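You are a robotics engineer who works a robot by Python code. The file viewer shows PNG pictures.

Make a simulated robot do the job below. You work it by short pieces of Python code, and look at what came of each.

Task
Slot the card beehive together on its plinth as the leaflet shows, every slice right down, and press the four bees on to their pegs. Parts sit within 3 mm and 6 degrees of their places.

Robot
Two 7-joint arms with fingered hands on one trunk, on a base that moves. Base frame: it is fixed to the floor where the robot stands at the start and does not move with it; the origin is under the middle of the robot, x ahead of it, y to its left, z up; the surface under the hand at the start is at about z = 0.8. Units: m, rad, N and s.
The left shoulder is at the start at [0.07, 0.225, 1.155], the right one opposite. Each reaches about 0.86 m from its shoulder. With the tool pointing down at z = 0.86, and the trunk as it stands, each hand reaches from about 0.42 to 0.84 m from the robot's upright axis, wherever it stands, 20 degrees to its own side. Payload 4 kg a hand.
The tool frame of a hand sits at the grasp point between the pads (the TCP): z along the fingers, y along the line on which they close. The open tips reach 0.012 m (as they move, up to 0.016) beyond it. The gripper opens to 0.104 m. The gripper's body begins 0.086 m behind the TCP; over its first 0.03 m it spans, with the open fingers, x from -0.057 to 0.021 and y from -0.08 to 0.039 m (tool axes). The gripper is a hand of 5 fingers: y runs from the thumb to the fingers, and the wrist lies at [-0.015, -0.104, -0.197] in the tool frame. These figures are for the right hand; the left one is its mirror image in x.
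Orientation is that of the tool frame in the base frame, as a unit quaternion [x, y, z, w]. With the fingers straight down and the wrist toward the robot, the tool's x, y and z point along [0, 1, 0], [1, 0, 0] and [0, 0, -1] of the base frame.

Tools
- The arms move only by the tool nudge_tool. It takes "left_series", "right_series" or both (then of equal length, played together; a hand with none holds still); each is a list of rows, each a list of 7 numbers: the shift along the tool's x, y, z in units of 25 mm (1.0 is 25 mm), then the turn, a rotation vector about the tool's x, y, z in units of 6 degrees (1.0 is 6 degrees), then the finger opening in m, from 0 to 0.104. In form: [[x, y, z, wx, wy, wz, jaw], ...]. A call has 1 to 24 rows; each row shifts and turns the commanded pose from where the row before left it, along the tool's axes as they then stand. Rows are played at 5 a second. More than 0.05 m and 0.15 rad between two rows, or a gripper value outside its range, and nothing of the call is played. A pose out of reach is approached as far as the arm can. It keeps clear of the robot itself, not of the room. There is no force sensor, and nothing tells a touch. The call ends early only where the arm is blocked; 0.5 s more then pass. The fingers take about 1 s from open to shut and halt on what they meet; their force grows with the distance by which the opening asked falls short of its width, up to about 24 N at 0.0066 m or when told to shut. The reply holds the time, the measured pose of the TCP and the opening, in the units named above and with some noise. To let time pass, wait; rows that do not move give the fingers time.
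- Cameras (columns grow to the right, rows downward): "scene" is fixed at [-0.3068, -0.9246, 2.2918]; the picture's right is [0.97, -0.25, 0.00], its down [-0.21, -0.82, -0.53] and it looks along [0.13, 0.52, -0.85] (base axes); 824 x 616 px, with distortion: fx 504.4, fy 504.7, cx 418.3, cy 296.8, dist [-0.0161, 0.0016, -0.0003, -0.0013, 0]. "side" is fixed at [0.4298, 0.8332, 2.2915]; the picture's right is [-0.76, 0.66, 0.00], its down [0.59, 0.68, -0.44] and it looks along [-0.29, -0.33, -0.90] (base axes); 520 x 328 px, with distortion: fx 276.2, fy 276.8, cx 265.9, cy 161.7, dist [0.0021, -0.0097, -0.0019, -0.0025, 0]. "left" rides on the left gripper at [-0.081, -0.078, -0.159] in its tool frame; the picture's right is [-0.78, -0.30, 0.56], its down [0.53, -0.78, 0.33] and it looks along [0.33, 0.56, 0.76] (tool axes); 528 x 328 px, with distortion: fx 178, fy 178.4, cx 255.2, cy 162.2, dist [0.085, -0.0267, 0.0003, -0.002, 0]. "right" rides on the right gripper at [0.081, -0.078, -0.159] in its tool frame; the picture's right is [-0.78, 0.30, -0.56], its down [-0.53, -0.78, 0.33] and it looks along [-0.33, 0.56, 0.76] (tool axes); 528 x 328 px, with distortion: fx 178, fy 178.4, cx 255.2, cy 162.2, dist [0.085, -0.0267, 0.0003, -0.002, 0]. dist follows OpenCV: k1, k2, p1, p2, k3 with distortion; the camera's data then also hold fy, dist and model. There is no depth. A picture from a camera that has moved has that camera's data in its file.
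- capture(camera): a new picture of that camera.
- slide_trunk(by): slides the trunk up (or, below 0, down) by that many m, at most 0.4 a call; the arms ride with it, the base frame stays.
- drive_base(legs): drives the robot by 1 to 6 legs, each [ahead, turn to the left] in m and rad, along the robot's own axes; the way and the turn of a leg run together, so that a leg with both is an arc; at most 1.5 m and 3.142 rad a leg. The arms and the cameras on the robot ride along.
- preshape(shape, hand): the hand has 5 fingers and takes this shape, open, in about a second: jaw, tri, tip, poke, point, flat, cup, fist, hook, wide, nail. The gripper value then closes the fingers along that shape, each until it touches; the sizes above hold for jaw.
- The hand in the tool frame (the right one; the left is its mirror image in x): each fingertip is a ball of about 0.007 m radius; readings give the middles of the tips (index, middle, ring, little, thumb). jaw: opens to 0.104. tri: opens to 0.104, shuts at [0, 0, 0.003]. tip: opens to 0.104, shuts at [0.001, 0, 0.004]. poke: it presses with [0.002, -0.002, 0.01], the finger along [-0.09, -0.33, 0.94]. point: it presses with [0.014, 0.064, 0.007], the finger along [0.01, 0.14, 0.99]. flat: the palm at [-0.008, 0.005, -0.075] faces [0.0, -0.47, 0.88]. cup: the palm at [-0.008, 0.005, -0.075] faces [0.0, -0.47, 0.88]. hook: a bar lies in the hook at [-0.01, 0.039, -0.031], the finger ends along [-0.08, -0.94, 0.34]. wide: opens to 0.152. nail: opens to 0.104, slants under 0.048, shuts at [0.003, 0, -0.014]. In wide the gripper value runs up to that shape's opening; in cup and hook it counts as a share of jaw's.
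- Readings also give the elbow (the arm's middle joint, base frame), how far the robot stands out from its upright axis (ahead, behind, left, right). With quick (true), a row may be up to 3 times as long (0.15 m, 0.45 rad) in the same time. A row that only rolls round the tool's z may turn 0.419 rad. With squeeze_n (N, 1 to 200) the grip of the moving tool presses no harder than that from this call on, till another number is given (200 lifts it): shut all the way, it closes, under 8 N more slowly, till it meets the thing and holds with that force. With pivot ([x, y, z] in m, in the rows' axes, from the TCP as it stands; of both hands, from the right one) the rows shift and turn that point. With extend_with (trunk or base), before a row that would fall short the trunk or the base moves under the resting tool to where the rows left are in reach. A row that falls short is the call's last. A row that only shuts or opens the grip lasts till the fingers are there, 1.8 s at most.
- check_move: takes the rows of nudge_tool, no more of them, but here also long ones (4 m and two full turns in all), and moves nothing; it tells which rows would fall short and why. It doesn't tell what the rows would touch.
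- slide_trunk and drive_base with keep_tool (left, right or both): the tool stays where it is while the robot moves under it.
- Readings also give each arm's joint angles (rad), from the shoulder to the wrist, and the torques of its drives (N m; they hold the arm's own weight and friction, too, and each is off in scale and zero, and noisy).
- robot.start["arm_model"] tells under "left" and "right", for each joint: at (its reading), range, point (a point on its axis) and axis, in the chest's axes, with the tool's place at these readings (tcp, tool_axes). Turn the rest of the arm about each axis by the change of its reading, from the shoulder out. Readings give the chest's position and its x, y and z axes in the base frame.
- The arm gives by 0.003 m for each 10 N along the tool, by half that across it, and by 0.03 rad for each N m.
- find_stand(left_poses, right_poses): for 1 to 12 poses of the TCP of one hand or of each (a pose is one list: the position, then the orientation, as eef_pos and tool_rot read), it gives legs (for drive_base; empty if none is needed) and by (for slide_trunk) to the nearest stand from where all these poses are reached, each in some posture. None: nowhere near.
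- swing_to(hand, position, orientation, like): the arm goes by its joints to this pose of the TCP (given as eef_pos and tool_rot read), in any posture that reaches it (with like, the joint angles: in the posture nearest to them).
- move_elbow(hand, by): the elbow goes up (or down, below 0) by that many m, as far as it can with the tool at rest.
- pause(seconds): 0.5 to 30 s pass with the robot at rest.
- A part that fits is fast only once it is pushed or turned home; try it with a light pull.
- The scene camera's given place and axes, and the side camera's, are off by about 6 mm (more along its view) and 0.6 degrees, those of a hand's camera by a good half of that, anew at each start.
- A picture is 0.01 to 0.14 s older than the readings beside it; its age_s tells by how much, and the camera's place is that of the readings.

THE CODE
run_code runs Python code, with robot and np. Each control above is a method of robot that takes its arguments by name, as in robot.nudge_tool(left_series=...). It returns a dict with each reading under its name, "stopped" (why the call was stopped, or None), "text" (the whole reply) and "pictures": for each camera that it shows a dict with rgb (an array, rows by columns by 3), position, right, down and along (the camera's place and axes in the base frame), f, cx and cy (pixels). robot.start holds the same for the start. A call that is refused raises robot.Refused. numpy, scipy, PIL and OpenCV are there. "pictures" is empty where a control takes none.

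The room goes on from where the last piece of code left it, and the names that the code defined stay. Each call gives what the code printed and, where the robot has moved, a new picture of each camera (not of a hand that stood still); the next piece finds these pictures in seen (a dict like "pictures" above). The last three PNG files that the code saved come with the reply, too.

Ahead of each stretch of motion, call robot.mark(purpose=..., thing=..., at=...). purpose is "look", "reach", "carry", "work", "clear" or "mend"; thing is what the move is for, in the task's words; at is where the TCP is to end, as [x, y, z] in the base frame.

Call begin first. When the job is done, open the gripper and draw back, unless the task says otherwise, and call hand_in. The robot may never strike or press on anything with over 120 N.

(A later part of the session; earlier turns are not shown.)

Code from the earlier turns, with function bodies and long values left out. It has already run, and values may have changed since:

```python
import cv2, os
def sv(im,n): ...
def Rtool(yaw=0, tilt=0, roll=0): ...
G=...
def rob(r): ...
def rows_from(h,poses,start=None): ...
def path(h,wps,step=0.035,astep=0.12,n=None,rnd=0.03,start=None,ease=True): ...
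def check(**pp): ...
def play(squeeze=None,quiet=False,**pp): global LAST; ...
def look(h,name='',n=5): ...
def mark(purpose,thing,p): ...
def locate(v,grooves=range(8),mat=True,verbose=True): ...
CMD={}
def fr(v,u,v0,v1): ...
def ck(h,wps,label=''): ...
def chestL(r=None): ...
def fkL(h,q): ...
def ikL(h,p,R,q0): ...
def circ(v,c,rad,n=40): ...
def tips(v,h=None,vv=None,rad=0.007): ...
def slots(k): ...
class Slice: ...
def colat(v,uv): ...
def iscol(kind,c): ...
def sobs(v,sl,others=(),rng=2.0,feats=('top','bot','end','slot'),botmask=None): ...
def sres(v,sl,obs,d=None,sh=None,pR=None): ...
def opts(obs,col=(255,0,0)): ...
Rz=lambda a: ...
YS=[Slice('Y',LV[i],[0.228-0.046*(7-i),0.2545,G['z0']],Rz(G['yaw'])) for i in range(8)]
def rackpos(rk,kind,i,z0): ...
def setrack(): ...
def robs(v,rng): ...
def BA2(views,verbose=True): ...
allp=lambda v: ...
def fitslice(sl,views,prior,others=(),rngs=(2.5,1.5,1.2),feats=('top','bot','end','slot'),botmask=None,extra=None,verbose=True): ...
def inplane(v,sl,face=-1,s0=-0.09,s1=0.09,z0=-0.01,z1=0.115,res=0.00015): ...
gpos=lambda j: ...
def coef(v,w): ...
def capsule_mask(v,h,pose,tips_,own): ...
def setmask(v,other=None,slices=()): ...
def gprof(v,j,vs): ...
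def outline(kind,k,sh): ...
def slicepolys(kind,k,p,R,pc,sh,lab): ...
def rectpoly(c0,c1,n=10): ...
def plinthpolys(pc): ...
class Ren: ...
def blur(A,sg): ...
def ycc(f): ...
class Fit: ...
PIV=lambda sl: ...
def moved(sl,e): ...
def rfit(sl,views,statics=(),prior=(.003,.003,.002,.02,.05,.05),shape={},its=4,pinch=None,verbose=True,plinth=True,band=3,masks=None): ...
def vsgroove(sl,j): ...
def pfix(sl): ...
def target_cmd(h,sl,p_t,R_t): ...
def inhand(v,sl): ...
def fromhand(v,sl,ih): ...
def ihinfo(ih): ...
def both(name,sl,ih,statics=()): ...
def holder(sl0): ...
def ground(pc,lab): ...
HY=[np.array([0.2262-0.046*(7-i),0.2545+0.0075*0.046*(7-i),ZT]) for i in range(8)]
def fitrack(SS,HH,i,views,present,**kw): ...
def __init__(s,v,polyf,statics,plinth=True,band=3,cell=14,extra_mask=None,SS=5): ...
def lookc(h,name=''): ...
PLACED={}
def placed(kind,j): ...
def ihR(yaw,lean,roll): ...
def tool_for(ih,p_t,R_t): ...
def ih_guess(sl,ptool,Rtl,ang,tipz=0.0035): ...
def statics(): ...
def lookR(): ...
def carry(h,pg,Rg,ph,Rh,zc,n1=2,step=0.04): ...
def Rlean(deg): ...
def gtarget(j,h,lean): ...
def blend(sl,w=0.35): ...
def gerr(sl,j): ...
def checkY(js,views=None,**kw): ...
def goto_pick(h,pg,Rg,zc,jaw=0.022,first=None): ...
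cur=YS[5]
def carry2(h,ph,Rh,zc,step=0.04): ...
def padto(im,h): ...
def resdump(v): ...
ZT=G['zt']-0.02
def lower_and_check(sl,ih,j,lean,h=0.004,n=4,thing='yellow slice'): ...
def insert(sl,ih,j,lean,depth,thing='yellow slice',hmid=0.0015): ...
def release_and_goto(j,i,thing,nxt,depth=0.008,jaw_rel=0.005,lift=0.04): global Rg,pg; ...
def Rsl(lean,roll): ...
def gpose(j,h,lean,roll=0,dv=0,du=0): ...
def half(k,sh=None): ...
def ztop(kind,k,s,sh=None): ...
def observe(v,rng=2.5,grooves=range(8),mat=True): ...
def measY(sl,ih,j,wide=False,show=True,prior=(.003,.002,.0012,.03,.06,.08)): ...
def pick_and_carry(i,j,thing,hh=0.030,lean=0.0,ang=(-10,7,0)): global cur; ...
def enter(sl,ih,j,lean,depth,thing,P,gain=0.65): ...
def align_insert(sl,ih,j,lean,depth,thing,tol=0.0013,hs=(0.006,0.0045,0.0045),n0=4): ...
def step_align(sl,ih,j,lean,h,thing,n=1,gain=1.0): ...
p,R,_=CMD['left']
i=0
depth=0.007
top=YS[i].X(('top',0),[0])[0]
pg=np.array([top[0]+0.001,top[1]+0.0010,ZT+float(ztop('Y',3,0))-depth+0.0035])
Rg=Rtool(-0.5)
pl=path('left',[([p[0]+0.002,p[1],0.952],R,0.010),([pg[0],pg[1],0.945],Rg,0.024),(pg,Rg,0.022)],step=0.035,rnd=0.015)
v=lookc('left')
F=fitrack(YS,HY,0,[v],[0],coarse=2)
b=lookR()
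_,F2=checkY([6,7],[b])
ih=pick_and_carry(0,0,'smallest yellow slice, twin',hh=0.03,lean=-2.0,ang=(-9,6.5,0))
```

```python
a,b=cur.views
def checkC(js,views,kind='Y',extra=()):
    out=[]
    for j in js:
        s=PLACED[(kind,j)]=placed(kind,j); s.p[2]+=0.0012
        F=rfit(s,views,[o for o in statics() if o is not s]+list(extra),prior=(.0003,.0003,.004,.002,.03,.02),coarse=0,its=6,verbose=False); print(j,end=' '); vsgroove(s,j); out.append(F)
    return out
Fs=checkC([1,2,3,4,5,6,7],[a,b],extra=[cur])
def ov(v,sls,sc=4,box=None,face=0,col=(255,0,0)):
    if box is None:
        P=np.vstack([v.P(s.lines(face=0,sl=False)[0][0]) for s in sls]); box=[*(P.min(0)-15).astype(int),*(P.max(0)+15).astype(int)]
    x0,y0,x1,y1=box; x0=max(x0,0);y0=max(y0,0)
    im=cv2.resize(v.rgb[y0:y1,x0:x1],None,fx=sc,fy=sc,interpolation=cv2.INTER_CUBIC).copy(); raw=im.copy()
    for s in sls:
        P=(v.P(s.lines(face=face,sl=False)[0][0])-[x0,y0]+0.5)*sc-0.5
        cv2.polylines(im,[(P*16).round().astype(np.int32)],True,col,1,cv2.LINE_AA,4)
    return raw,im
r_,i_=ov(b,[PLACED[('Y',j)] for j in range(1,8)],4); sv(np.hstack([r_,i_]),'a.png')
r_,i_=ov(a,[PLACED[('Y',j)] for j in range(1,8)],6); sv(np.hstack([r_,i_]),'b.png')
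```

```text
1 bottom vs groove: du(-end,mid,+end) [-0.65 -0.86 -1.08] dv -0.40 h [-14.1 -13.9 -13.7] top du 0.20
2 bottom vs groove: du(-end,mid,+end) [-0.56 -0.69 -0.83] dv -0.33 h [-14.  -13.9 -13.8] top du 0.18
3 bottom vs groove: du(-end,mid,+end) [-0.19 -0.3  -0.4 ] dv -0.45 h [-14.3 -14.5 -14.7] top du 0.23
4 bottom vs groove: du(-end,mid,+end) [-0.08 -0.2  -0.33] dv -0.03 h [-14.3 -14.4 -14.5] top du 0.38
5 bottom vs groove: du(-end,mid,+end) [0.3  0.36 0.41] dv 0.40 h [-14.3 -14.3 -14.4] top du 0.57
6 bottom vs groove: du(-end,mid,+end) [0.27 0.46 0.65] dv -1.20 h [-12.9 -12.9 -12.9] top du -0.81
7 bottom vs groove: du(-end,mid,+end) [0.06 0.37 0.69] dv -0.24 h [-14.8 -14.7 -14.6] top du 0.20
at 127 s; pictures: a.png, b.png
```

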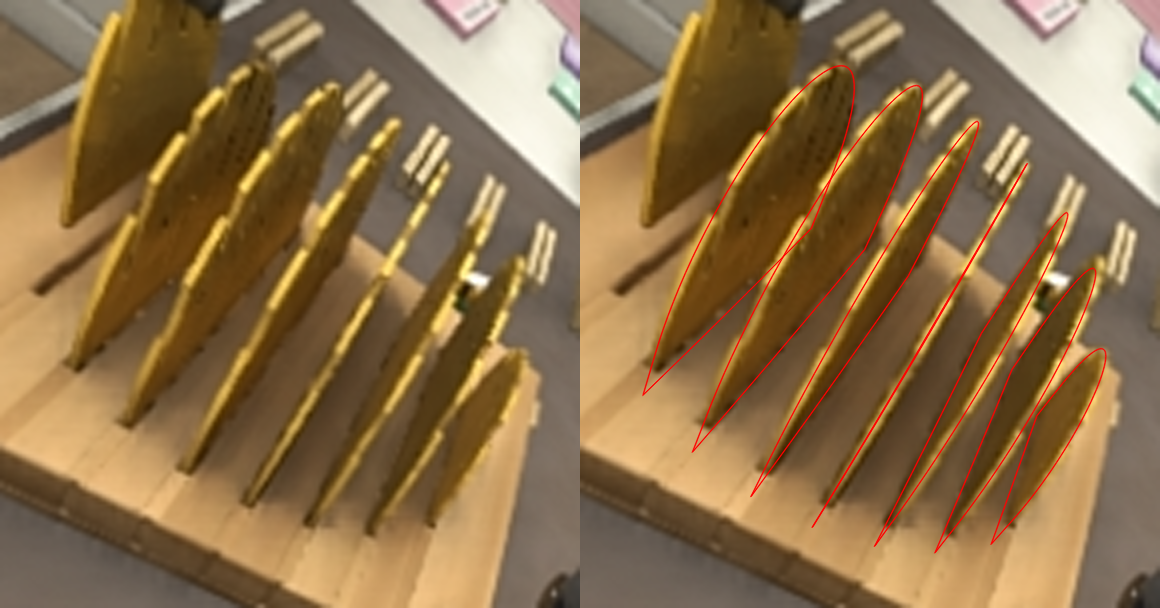

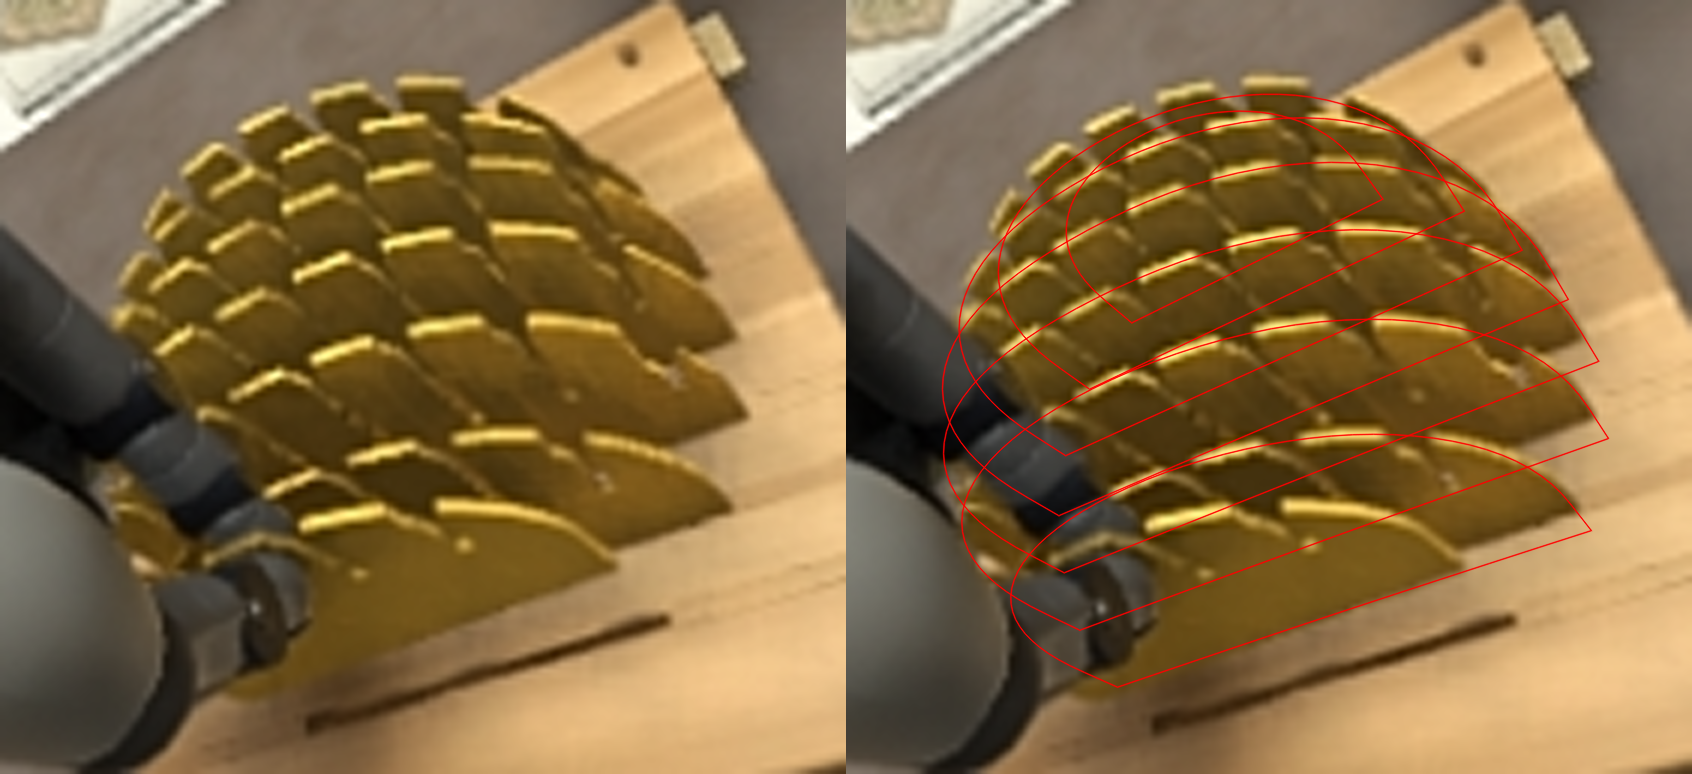

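```python
for h0 in(-0.010,-0.006):
    s=PLACED[('Y',6)]=placed('Y',6); s.p[2]=G['zt']+h0 if 'zt' in G else gpos(6)[2]+h0
    F=rfit(s,[a,b],[o for o in statics() if o is not s]+[cur],prior=(.0003,.0003,.004,.002,.03,.02),coarse=0,its=9); vsgroove(s,6)
r_,i_=ov(b,[s],8); r2,i2=ov(a,[s],8); sv(np.hstack([padto(r_,900),padto(i_,900)]),'a.png'); sv(np.vstack([r2,i2]),'b.png')
```

```text
p [ 48.1  -5.  818.9] yaw -0.63 lean -1.39 roll 0.06 [(23.8, 1304), (20.9, 1182)] its 9 last [-0.02 -0.04  0.03 -0.15 -0.35  0.42] sd [0.05 0.07 0.11 1.22 1.39 0.89] {}
bottom vs groove: du(-end,mid,+end) [0.6  0.82 1.04] dv -1.30 h [-9.8 -9.7 -9.7] top du -1.37
p [ 48.3  -4.8 820.9] yaw -0.77 lean -1.50 roll -0.03 [(22.7, 1388), (22.2, 1189)] its 9 last [ 0.05 -0.01 -0.29  0.06  2.24 -0.48] sd [0.05 0.06 0.09 1.1  1.44 0.89] {}
bottom vs groove: du(-end,mid,+end) [0.55 0.93 1.31] dv -1.08 h [-7.7 -7.7 -7.7] top du -1.44
at 127 s; pictures: a.png, b.png
```

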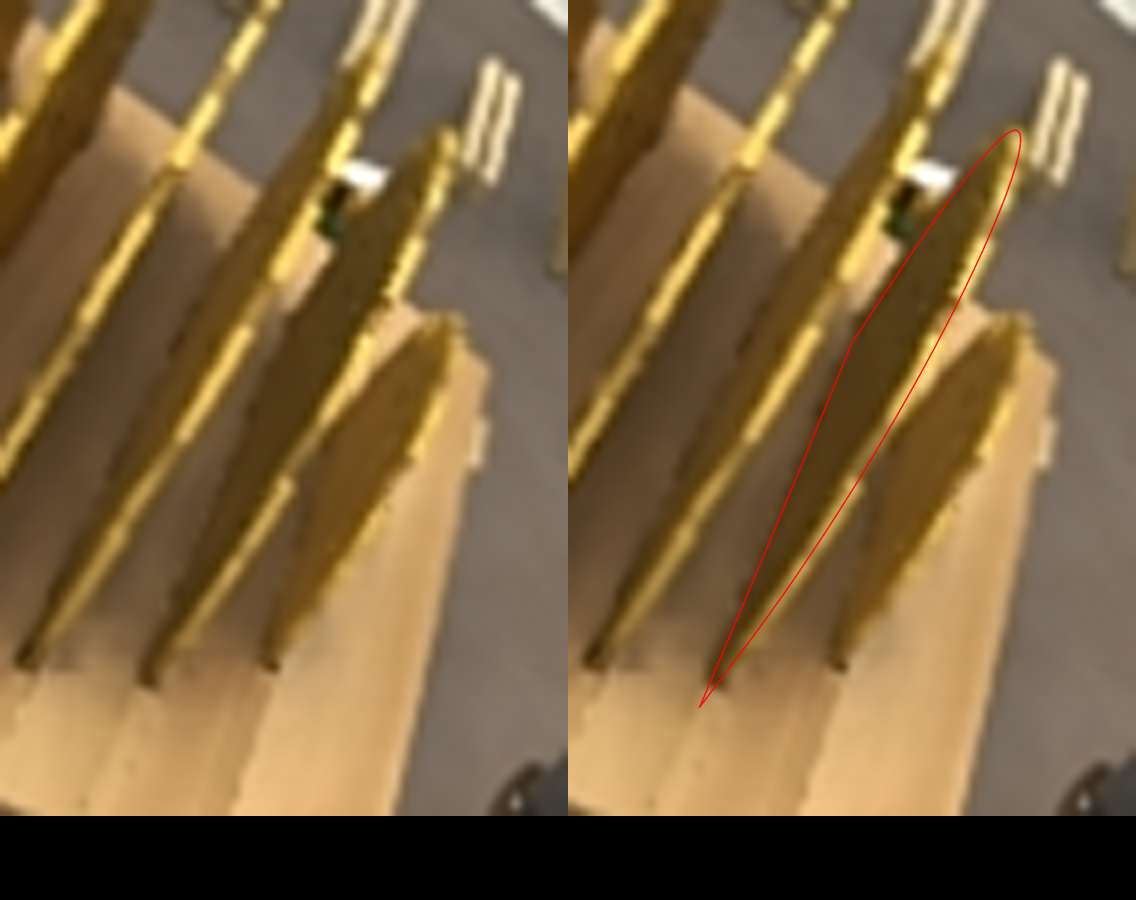

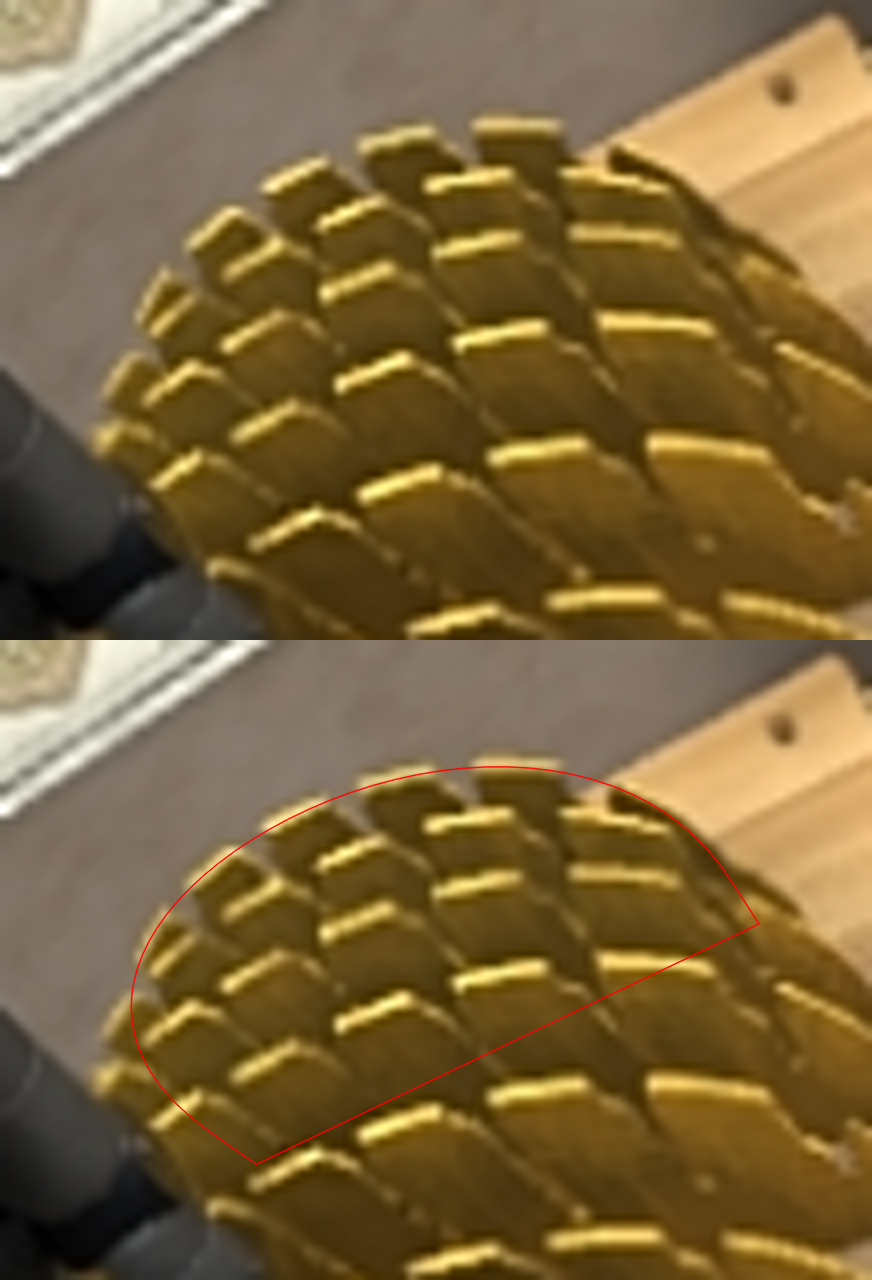

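```python
ih,P=step_align(cur,ih,0,-3.5,0.006,'smallest yellow slice, twin',n=4)
b=cur.views[1]; sv(cv2.resize(b.rgb[0:160,60:260],None,fx=5,fy=5,interpolation=cv2.INTER_CUBIC),'b.png')
```

```text
t 128.0 stopped None
left [-0.0765 -0.0045  0.9007] yaw 7.86 tilt -9.06 roll 1.94 gap 0.0001 q [ 1.81  0.02 -2.01  1.98 -2.19  1.55 -0.93] tq [14.3, 1.58, 5.75, 0.58, -0.74, 0.09, -0.07]
   err mm [ 0.7 -0.  -0.3] deg [0.03 0.09 0.06]
locate  left 51 rms 0.30 [ 0.06 -0.23 -0.24  0.06  0.84  0.16]
locate  right 35 rms 0.36 [ 0.36  0.   -0.02  0.26  0.37 -0.46]
pred bottom vs groove: du(-end,mid,+end) [-0.23 -0.25 -0.28] dv 1.20 h [4.  6.2 8.3] top du -4.41
p [-72.6  -2.  835.1] yaw -1.05 lean -3.67 roll 2.39 [(10.6, 1326), (13.8, 1699)] its 7 last [-0.01  0.04  0.08  0.51 -0.37  0.35] sd [0.05 0.05 0.07 1.77 1.35 1.37] {}
bottom vs groove: du(-end,mid,+end) [-0.33  0.04  0.41] dv 0.71 h [4.5 6.4 8.4] top du -4.46
inhand p [ 0.4 -6.  65.7] yaw -9.14 lean 4.89 roll -0.96
   resid du [-0.11  0.14  0.39] dv -0.14
at 128 s; pictures: scene, left, side, a.png, b.png
```

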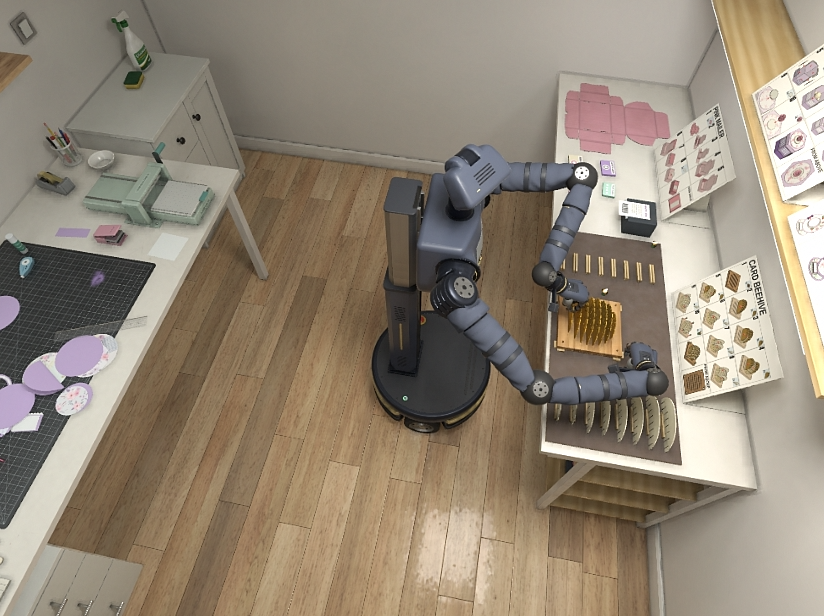

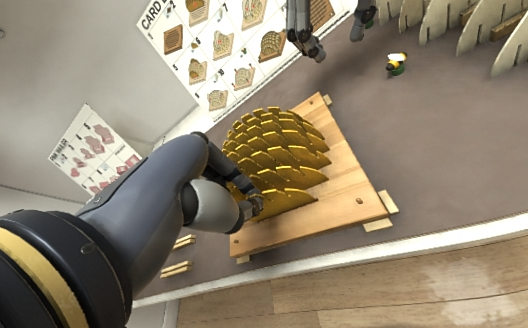

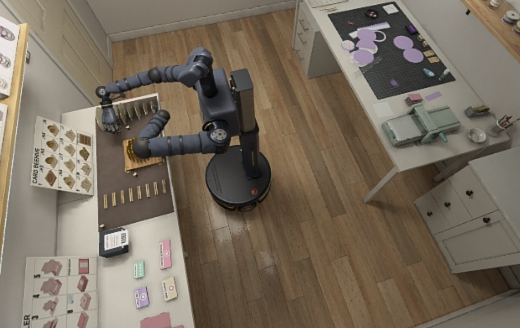

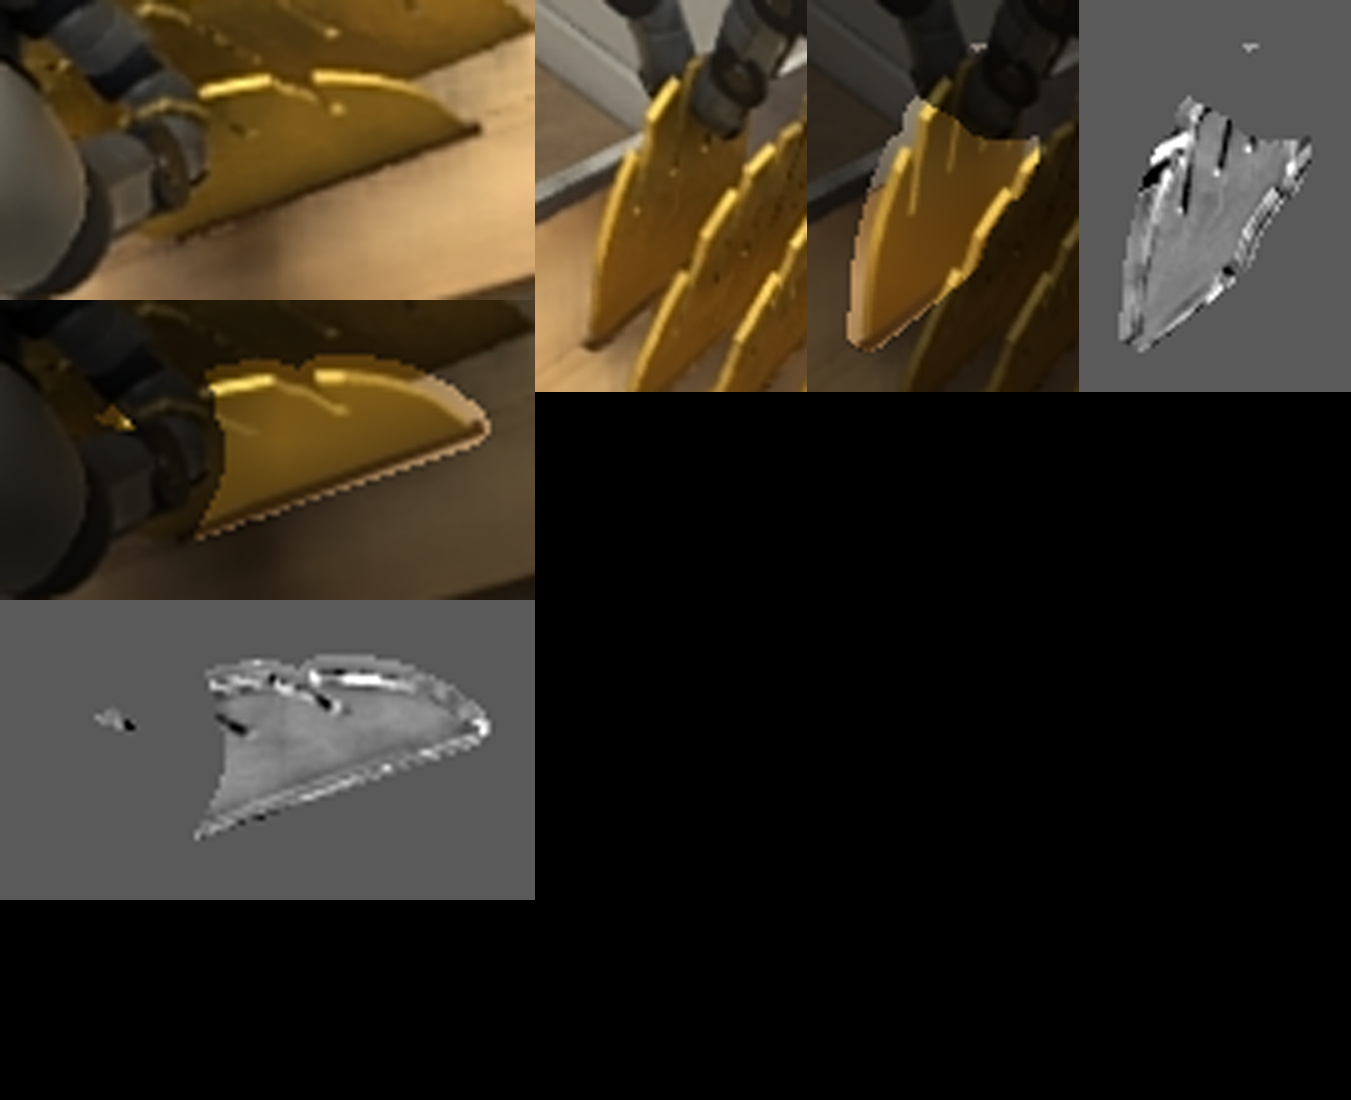

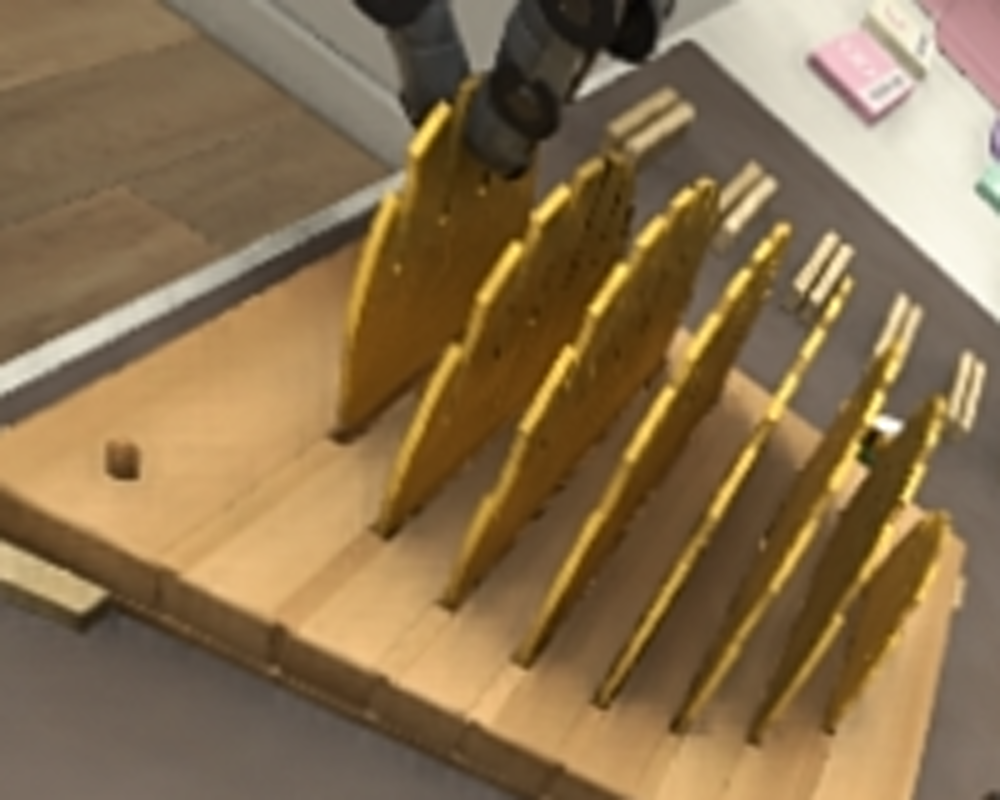

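```python
ih=enter(cur,ih,0,-3.5,0.0045,'smallest yellow slice, twin',P)
b=cur.views[1]; sv(cv2.resize(b.rgb[0:160,60:260],None,fx=5,fy=5,interpolation=cv2.INTER_CUBIC),'b.png')
```

```text
t 129.5 stopped None
left [-0.0773 -0.0049  0.8899] yaw 8.83 tilt -8.65 roll 0.17 gap 0.0001 q [ 1.78  0.02 -2.03  1.99 -2.23  1.54 -0.89] tq [14.67, 2.11, 5.62, 1.13, -0.69, 0.13, -0.13]
   err mm [-0.6 -1.2 -0.3] deg [-0.03  0.14  0.4 ]
[[-0.0019  0.004   0.0035]
 [-0.0003 -0.0087  0.0019]]
locate  left 51 rms 0.49 [ 0.04  0.06  0.11  0.22  0.11 -0.67]
locate  right 35 rms 0.36 [ 0.32  0.   -0.05  0.28  0.42 -0.4 ]
pred bottom vs groove: du(-end,mid,+end) [-0.25 -0.37 -0.49] dv -1.19 h [-5.  -4.5 -3.9] top du -4.63
p [-72.7  -4.  823.9] yaw -1.03 lean -3.79 roll 0.89 [(10.1, 1237), (13.9, 1468)] its 7 last [ 0.09 -0.06 -0.12 -1.74 -1.22 -1.6 ] sd [0.07 0.06 0.09 1.98 1.54 1.51] {}
bottom vs groove: du(-end,mid,+end) [-0.47 -0.04  0.38] dv -1.26 h [-5.4 -4.7 -4. ] top du -4.67
inhand p [ 0.4 -5.8 66. ] yaw -9.69 lean 4.66 roll -0.76
at 130 s; pictures: scene, left, side, a.png, b.png
```

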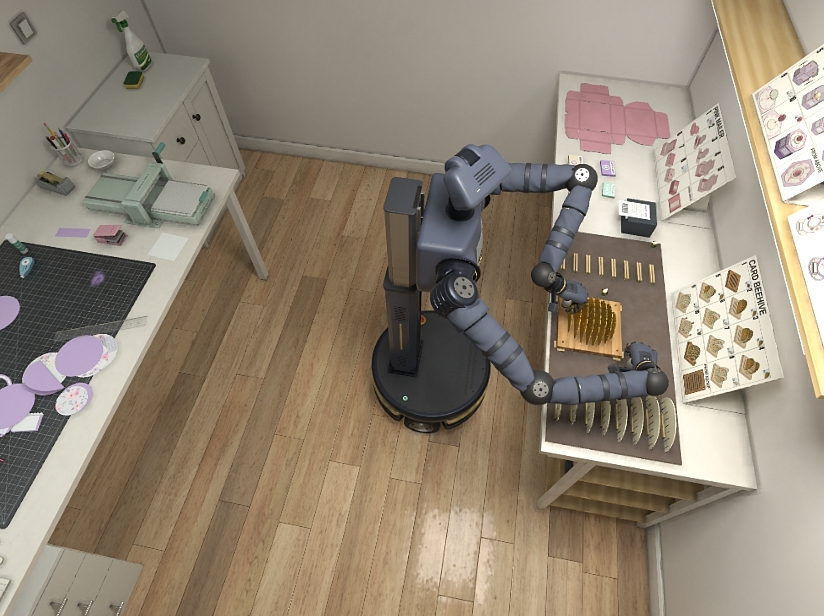

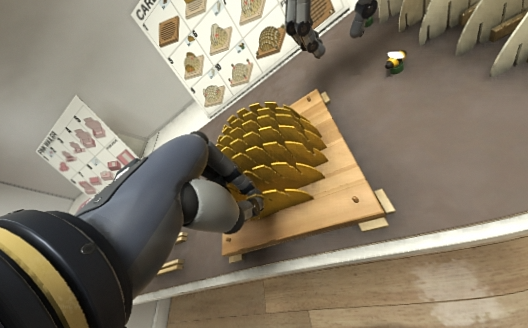

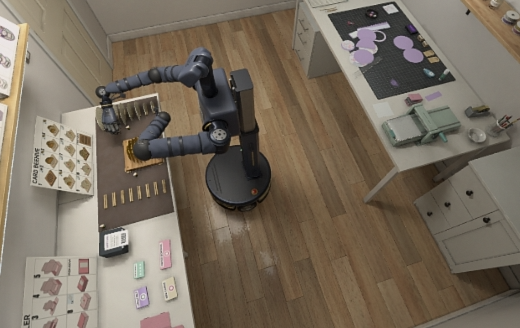

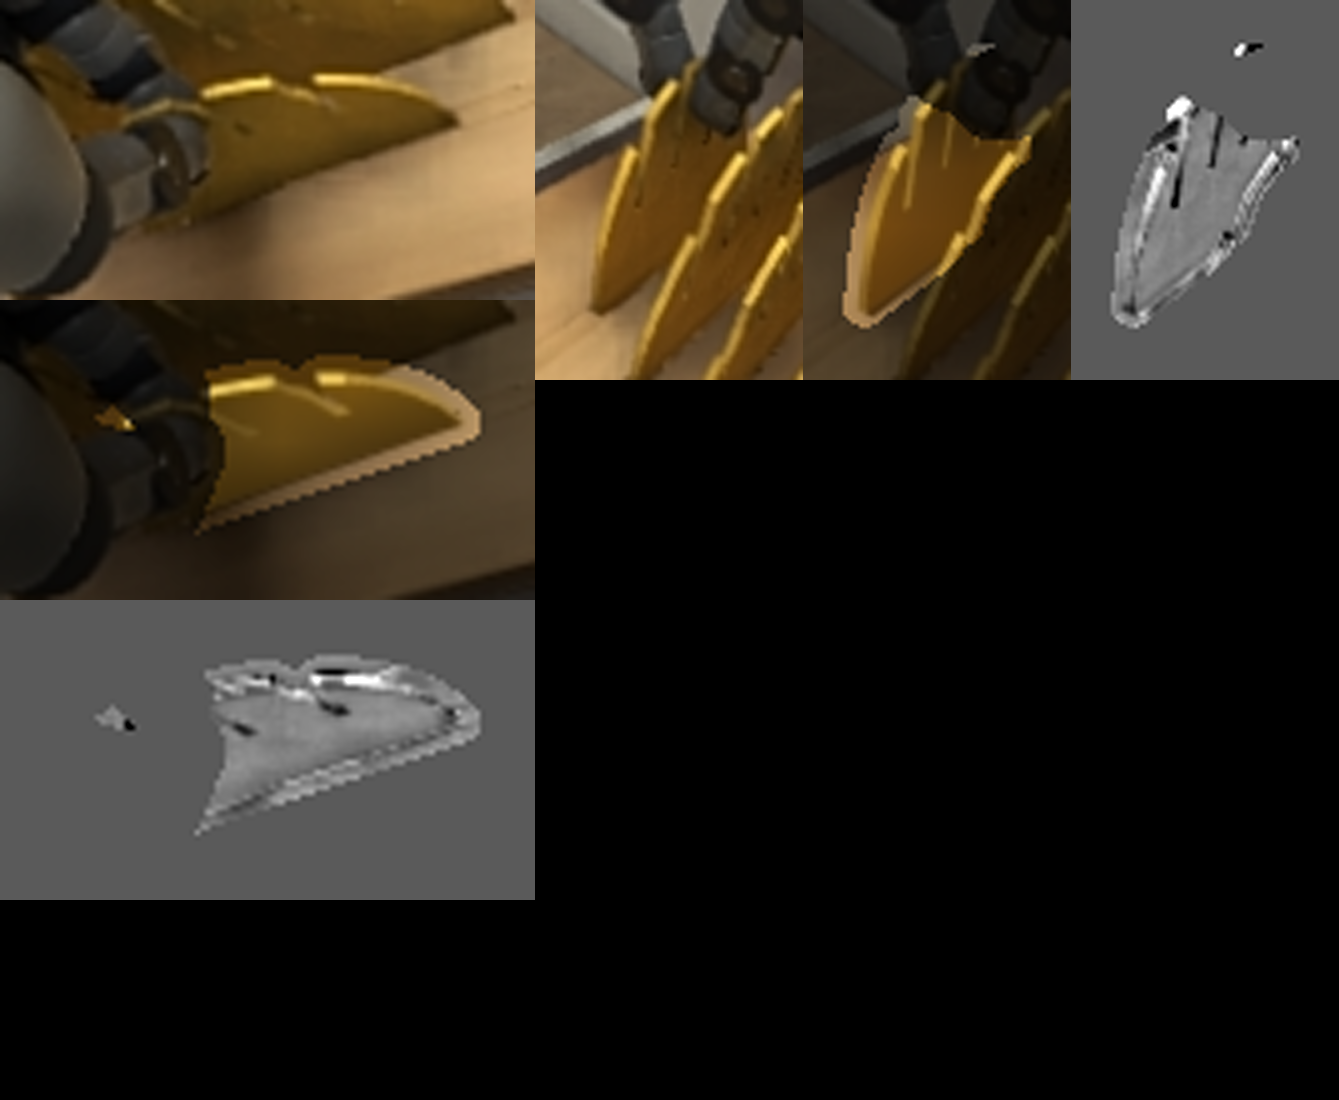

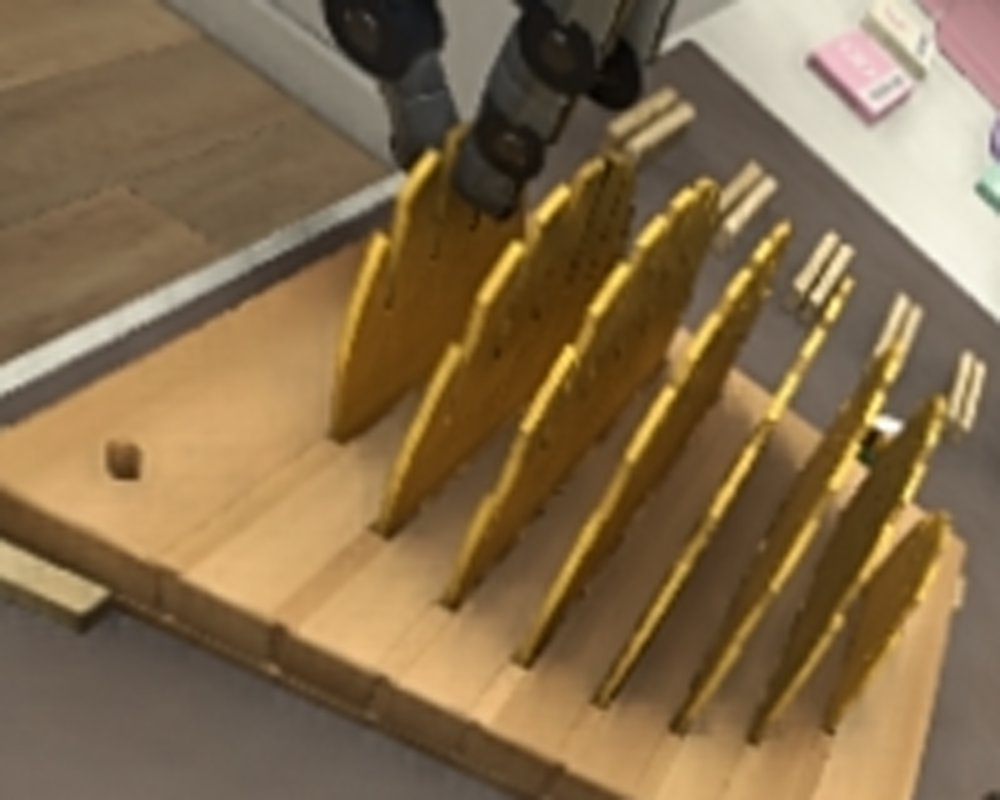

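```python
p,R,_=CMD['left']
mark('clear','smallest yellow slice, twin',p+[-0.003,0,0.018])
play(left=[(p,R,0.005)],quiet=True)
play(left=[(p+[-0.0015,0,0.006],R,0.005),(p+[-0.003,0,0.018],R,0.005)])
PLACED[('Y',0)]=placed('Y',0)
a=look('left'); b=lookR()
for v in(a,b): setmask(v,slices=statics()); locate(v)
Fs=checkC([0,1],[a,b])
r_,i_=ov(b,[PLACED[('Y',j)] for j in range(0,8)],4); sv(np.hstack([r_,i_]),'a.png')
r_,i_=ov(a,[PLACED[('Y',j)] for j in range(0,8)],6); sv(np.hstack([r_,i_]),'b.png')
```

```text
t 131.6 stopped None
left [-0.0795 -0.0039  0.909 ] yaw 8.84 tilt -8.74 roll 0.10 gap 0.0056 q [ 1.82  0.04 -1.99  2.01 -2.19  1.55 -0.91] tq [13.74, 1.42, 4.9, 0.42, -0.8, 0.16, -0.12]
   err mm [ 0.2 -0.2  0.8] deg [-0.09  0.04  0.39]
locate  left 51 rms 0.34 [-0.01  0.17 -0.3   0.42  0.92 -0.87]
locate  right 39 rms 0.37 [ 0.29  0.    0.04  0.44  0.49 -0.24]
0 bottom vs groove: du(-end,mid,+end) [0.19 0.44 0.69] dv -0.16 h [-14.5 -14.5 -14.5] top du 0.04
1 bottom vs groove: du(-end,mid,+end) [-0.86 -0.94 -1.02] dv -0.91 h [-14.  -14.2 -14.5] top du -0.24
at 132 s; pictures: scene, left, side, a.png, b.png
```

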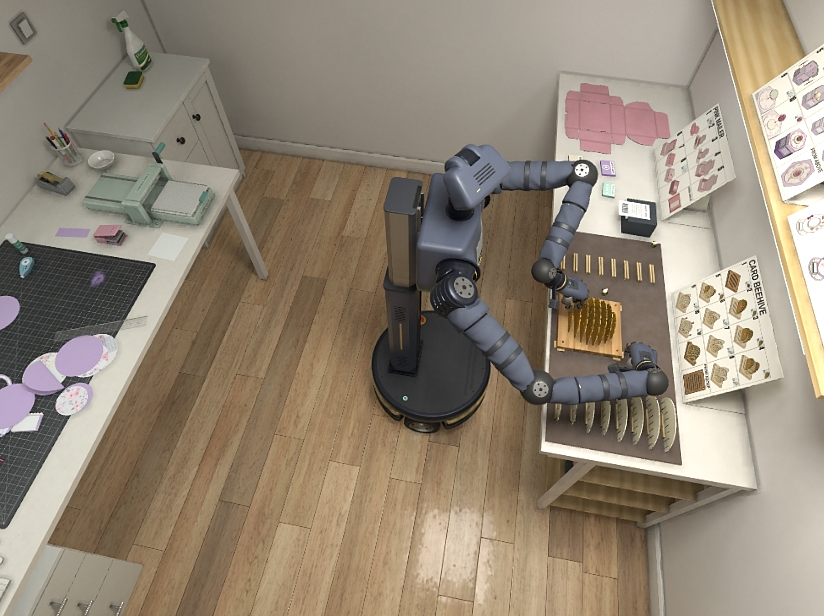

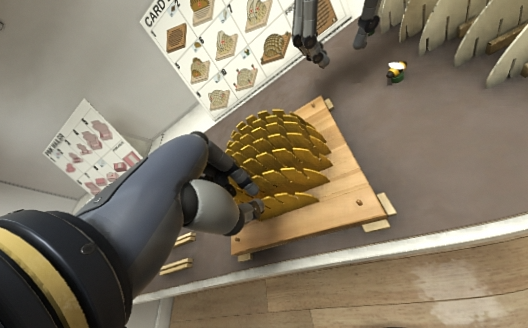

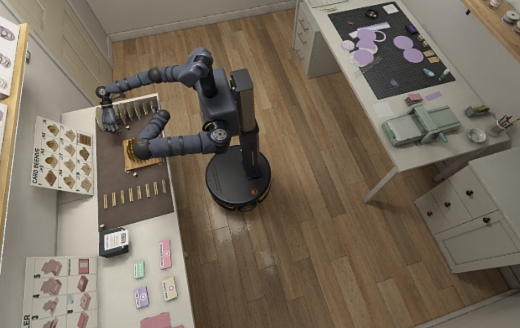

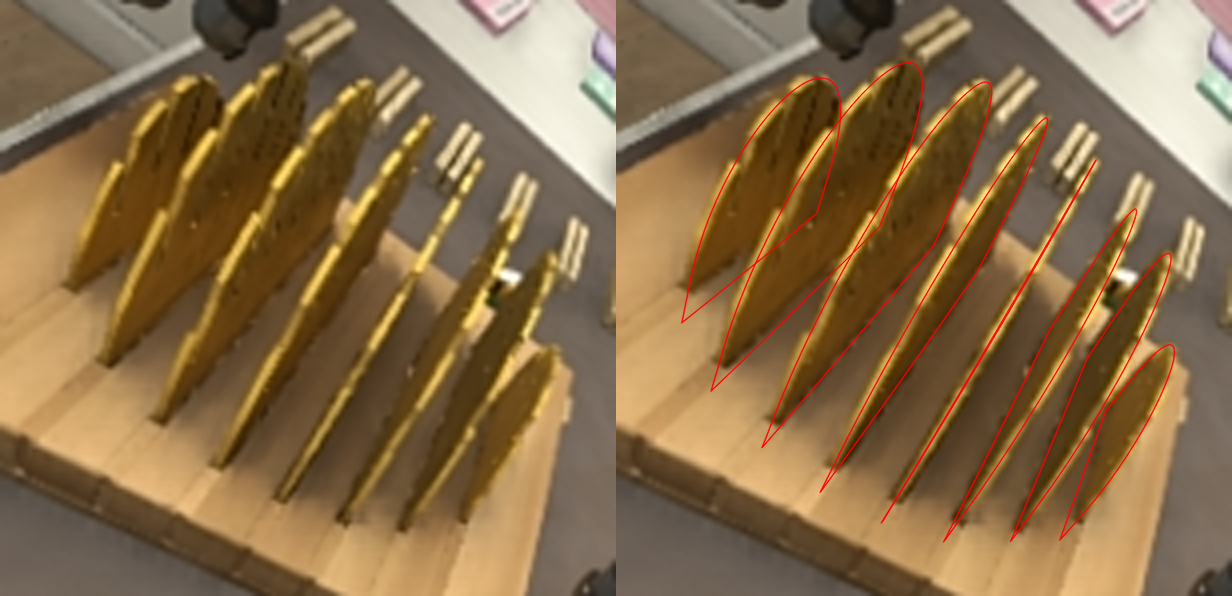

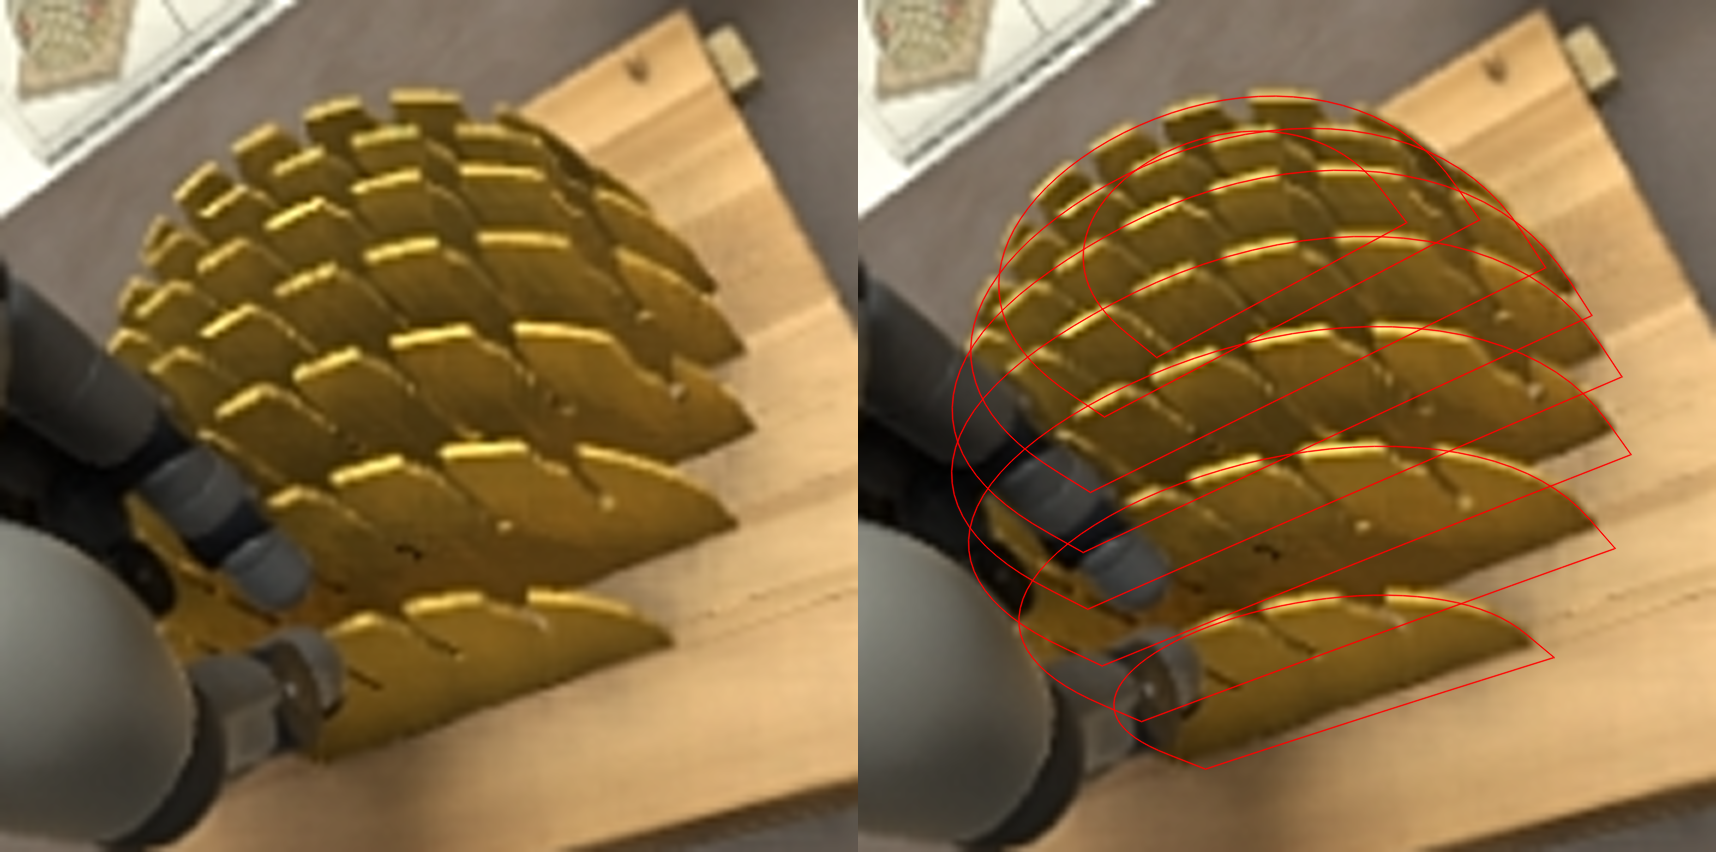

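```python
va,vb=YS[1].views
keep=PLACED[('Y',6)]
others=[o for k,o in PLACED.items() if k[1] not in(0,6,7)]+[YS[1]]
for h0 in(-0.0145,-0.008):
    s=placed('Y',6); s.p[2]=gpos(6)[2]+h0
    F=rfit(s,[va,vb],others,prior=(.0003,.0003,.004,.002,.03,.02),coarse=0,its=9); vsgroove(s,6)
    r2,i2=ov(va,[s],8); sv(i2,'a.png' if h0<-0.01 else 'b.png')
```

```text
p [ 47.5  -5.2 814.8] yaw -0.21 lean -0.85 roll 0.43 [(18.0, 2157), (18.2, 1018)] its 9 last [-0.11 -0.27  0.22  0.32  1.28 -0.52] sd [0.05 0.09 0.13 1.32 1.36 0.88] {}
bottom vs groove: du(-end,mid,+end) [ 0.44  0.16 -0.12] dv -1.58 h [-14.3 -13.8 -13.3] top du -1.18
p [ 48.3  -4.5 819.8] yaw -0.17 lean -2.25 roll 0.07 [(20.8, 2113), (20.0, 1006)] its 9 last [-0.07 -0.03 -0.12 -1.85  0.4   1.15] sd [0.05 0.1  0.15 1.33 1.32 0.83] {}
bottom vs groove: du(-end,mid,+end) [1.27 0.94 0.62] dv -0.81 h [-8.9 -8.8 -8.8] top du -2.60
at 132 s; pictures: a.png, b.png
```

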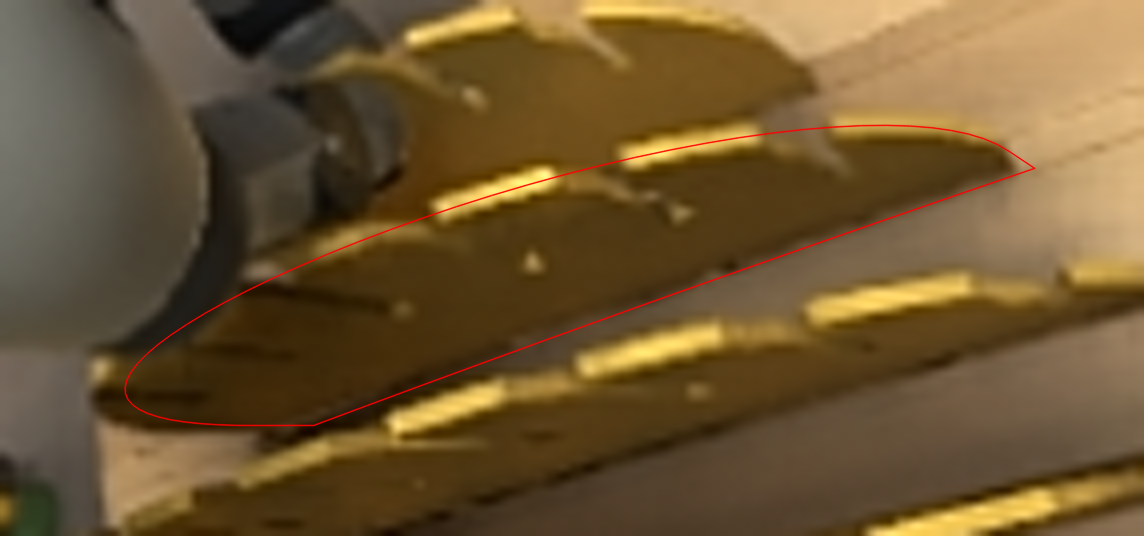

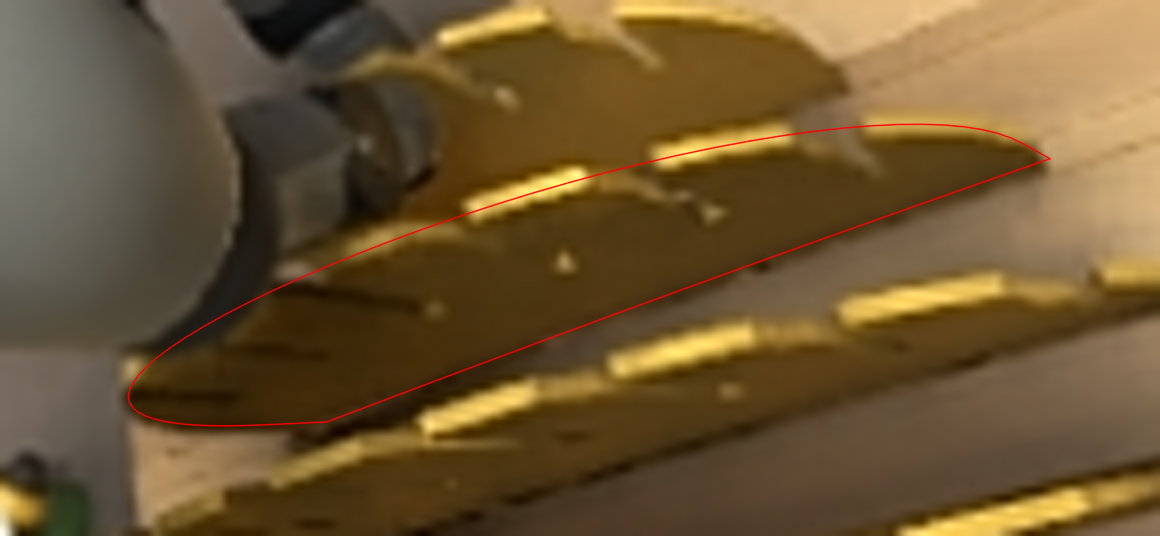

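```python
p,R,_=CMD['left']
g=gpos(6); Rp=Rtool(0,3); pp=np.array([g[0]-0.0003,g[1],0.9105])
pl=path('left',[([p[0],p[1],0.940],R,0.003),([pp[0],pp[1],0.940],Rp,0.0),([pp[0]-0.0005,pp[1],0.924],Rp,0)],step=0.035,rnd=0.012)
pl+=[(np.array([pp[0]-0.0003,pp[1],0.918]),Rp,0),(np.array([pp[0],pp[1],0.9135]),Rp,0),(pp,Rp,0)]
mark('work','third-size yellow slice',pp); r=play(left=pl); print(np.array(r['left_fingertips'])[[0,4]])
a=look('left'); b=lookR()
for v in(a,b): setmask(v,slices=statics()); locate(v)
Fs=checkC([6,7],[a,b])
r_,i_=ov(b,[PLACED[('Y',j)] for j in range(4,8)],7); sv(np.hstack([r_,i_]),'a.png')
r_,i_=ov(a,[PLACED[('Y',j)] for j in range(4,8)],5); sv(np.hstack([r_,i_]),'b.png')
```

```text
t 134.1 stopped None
left [ 0.0475 -0.0061  0.9192] yaw 0.07 tilt 2.35 roll -0.25 gap 0.0 q [ 1.76  0.14 -1.93  1.53 -1.99  1.17 -1.59] tq [9.25, 0.99, 0.37, 0.95, 0.42, 0.36, -0.33]
   err mm [ 0.5 -2.4  8.7] deg [-0.25 -0.65  0.08]
[[-0.0021  0.0019  0.0045]
 [ 0.0015 -0.0031  0.0016]]
locate  left 42 rms 0.31 [ 0.35  0.46  0.33  0.46  0.24 -0.72]
locate  right 50 rms 0.26 [-0.63  0.    0.48  0.49  1.18  0.29]
6 bottom vs groove: du(-end,mid,+end) [0.34 0.32 0.31] dv -0.34 h [-14.4 -14.4 -14.4] top du -0.33
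7 bottom vs groove: du(-end,mid,+end) [-0.57 -0.39 -0.21] dv -0.45 h [-14.8 -14.9 -15. ] top du 0.25
at 134 s; pictures: scene, left, side, a.png, b.png
```

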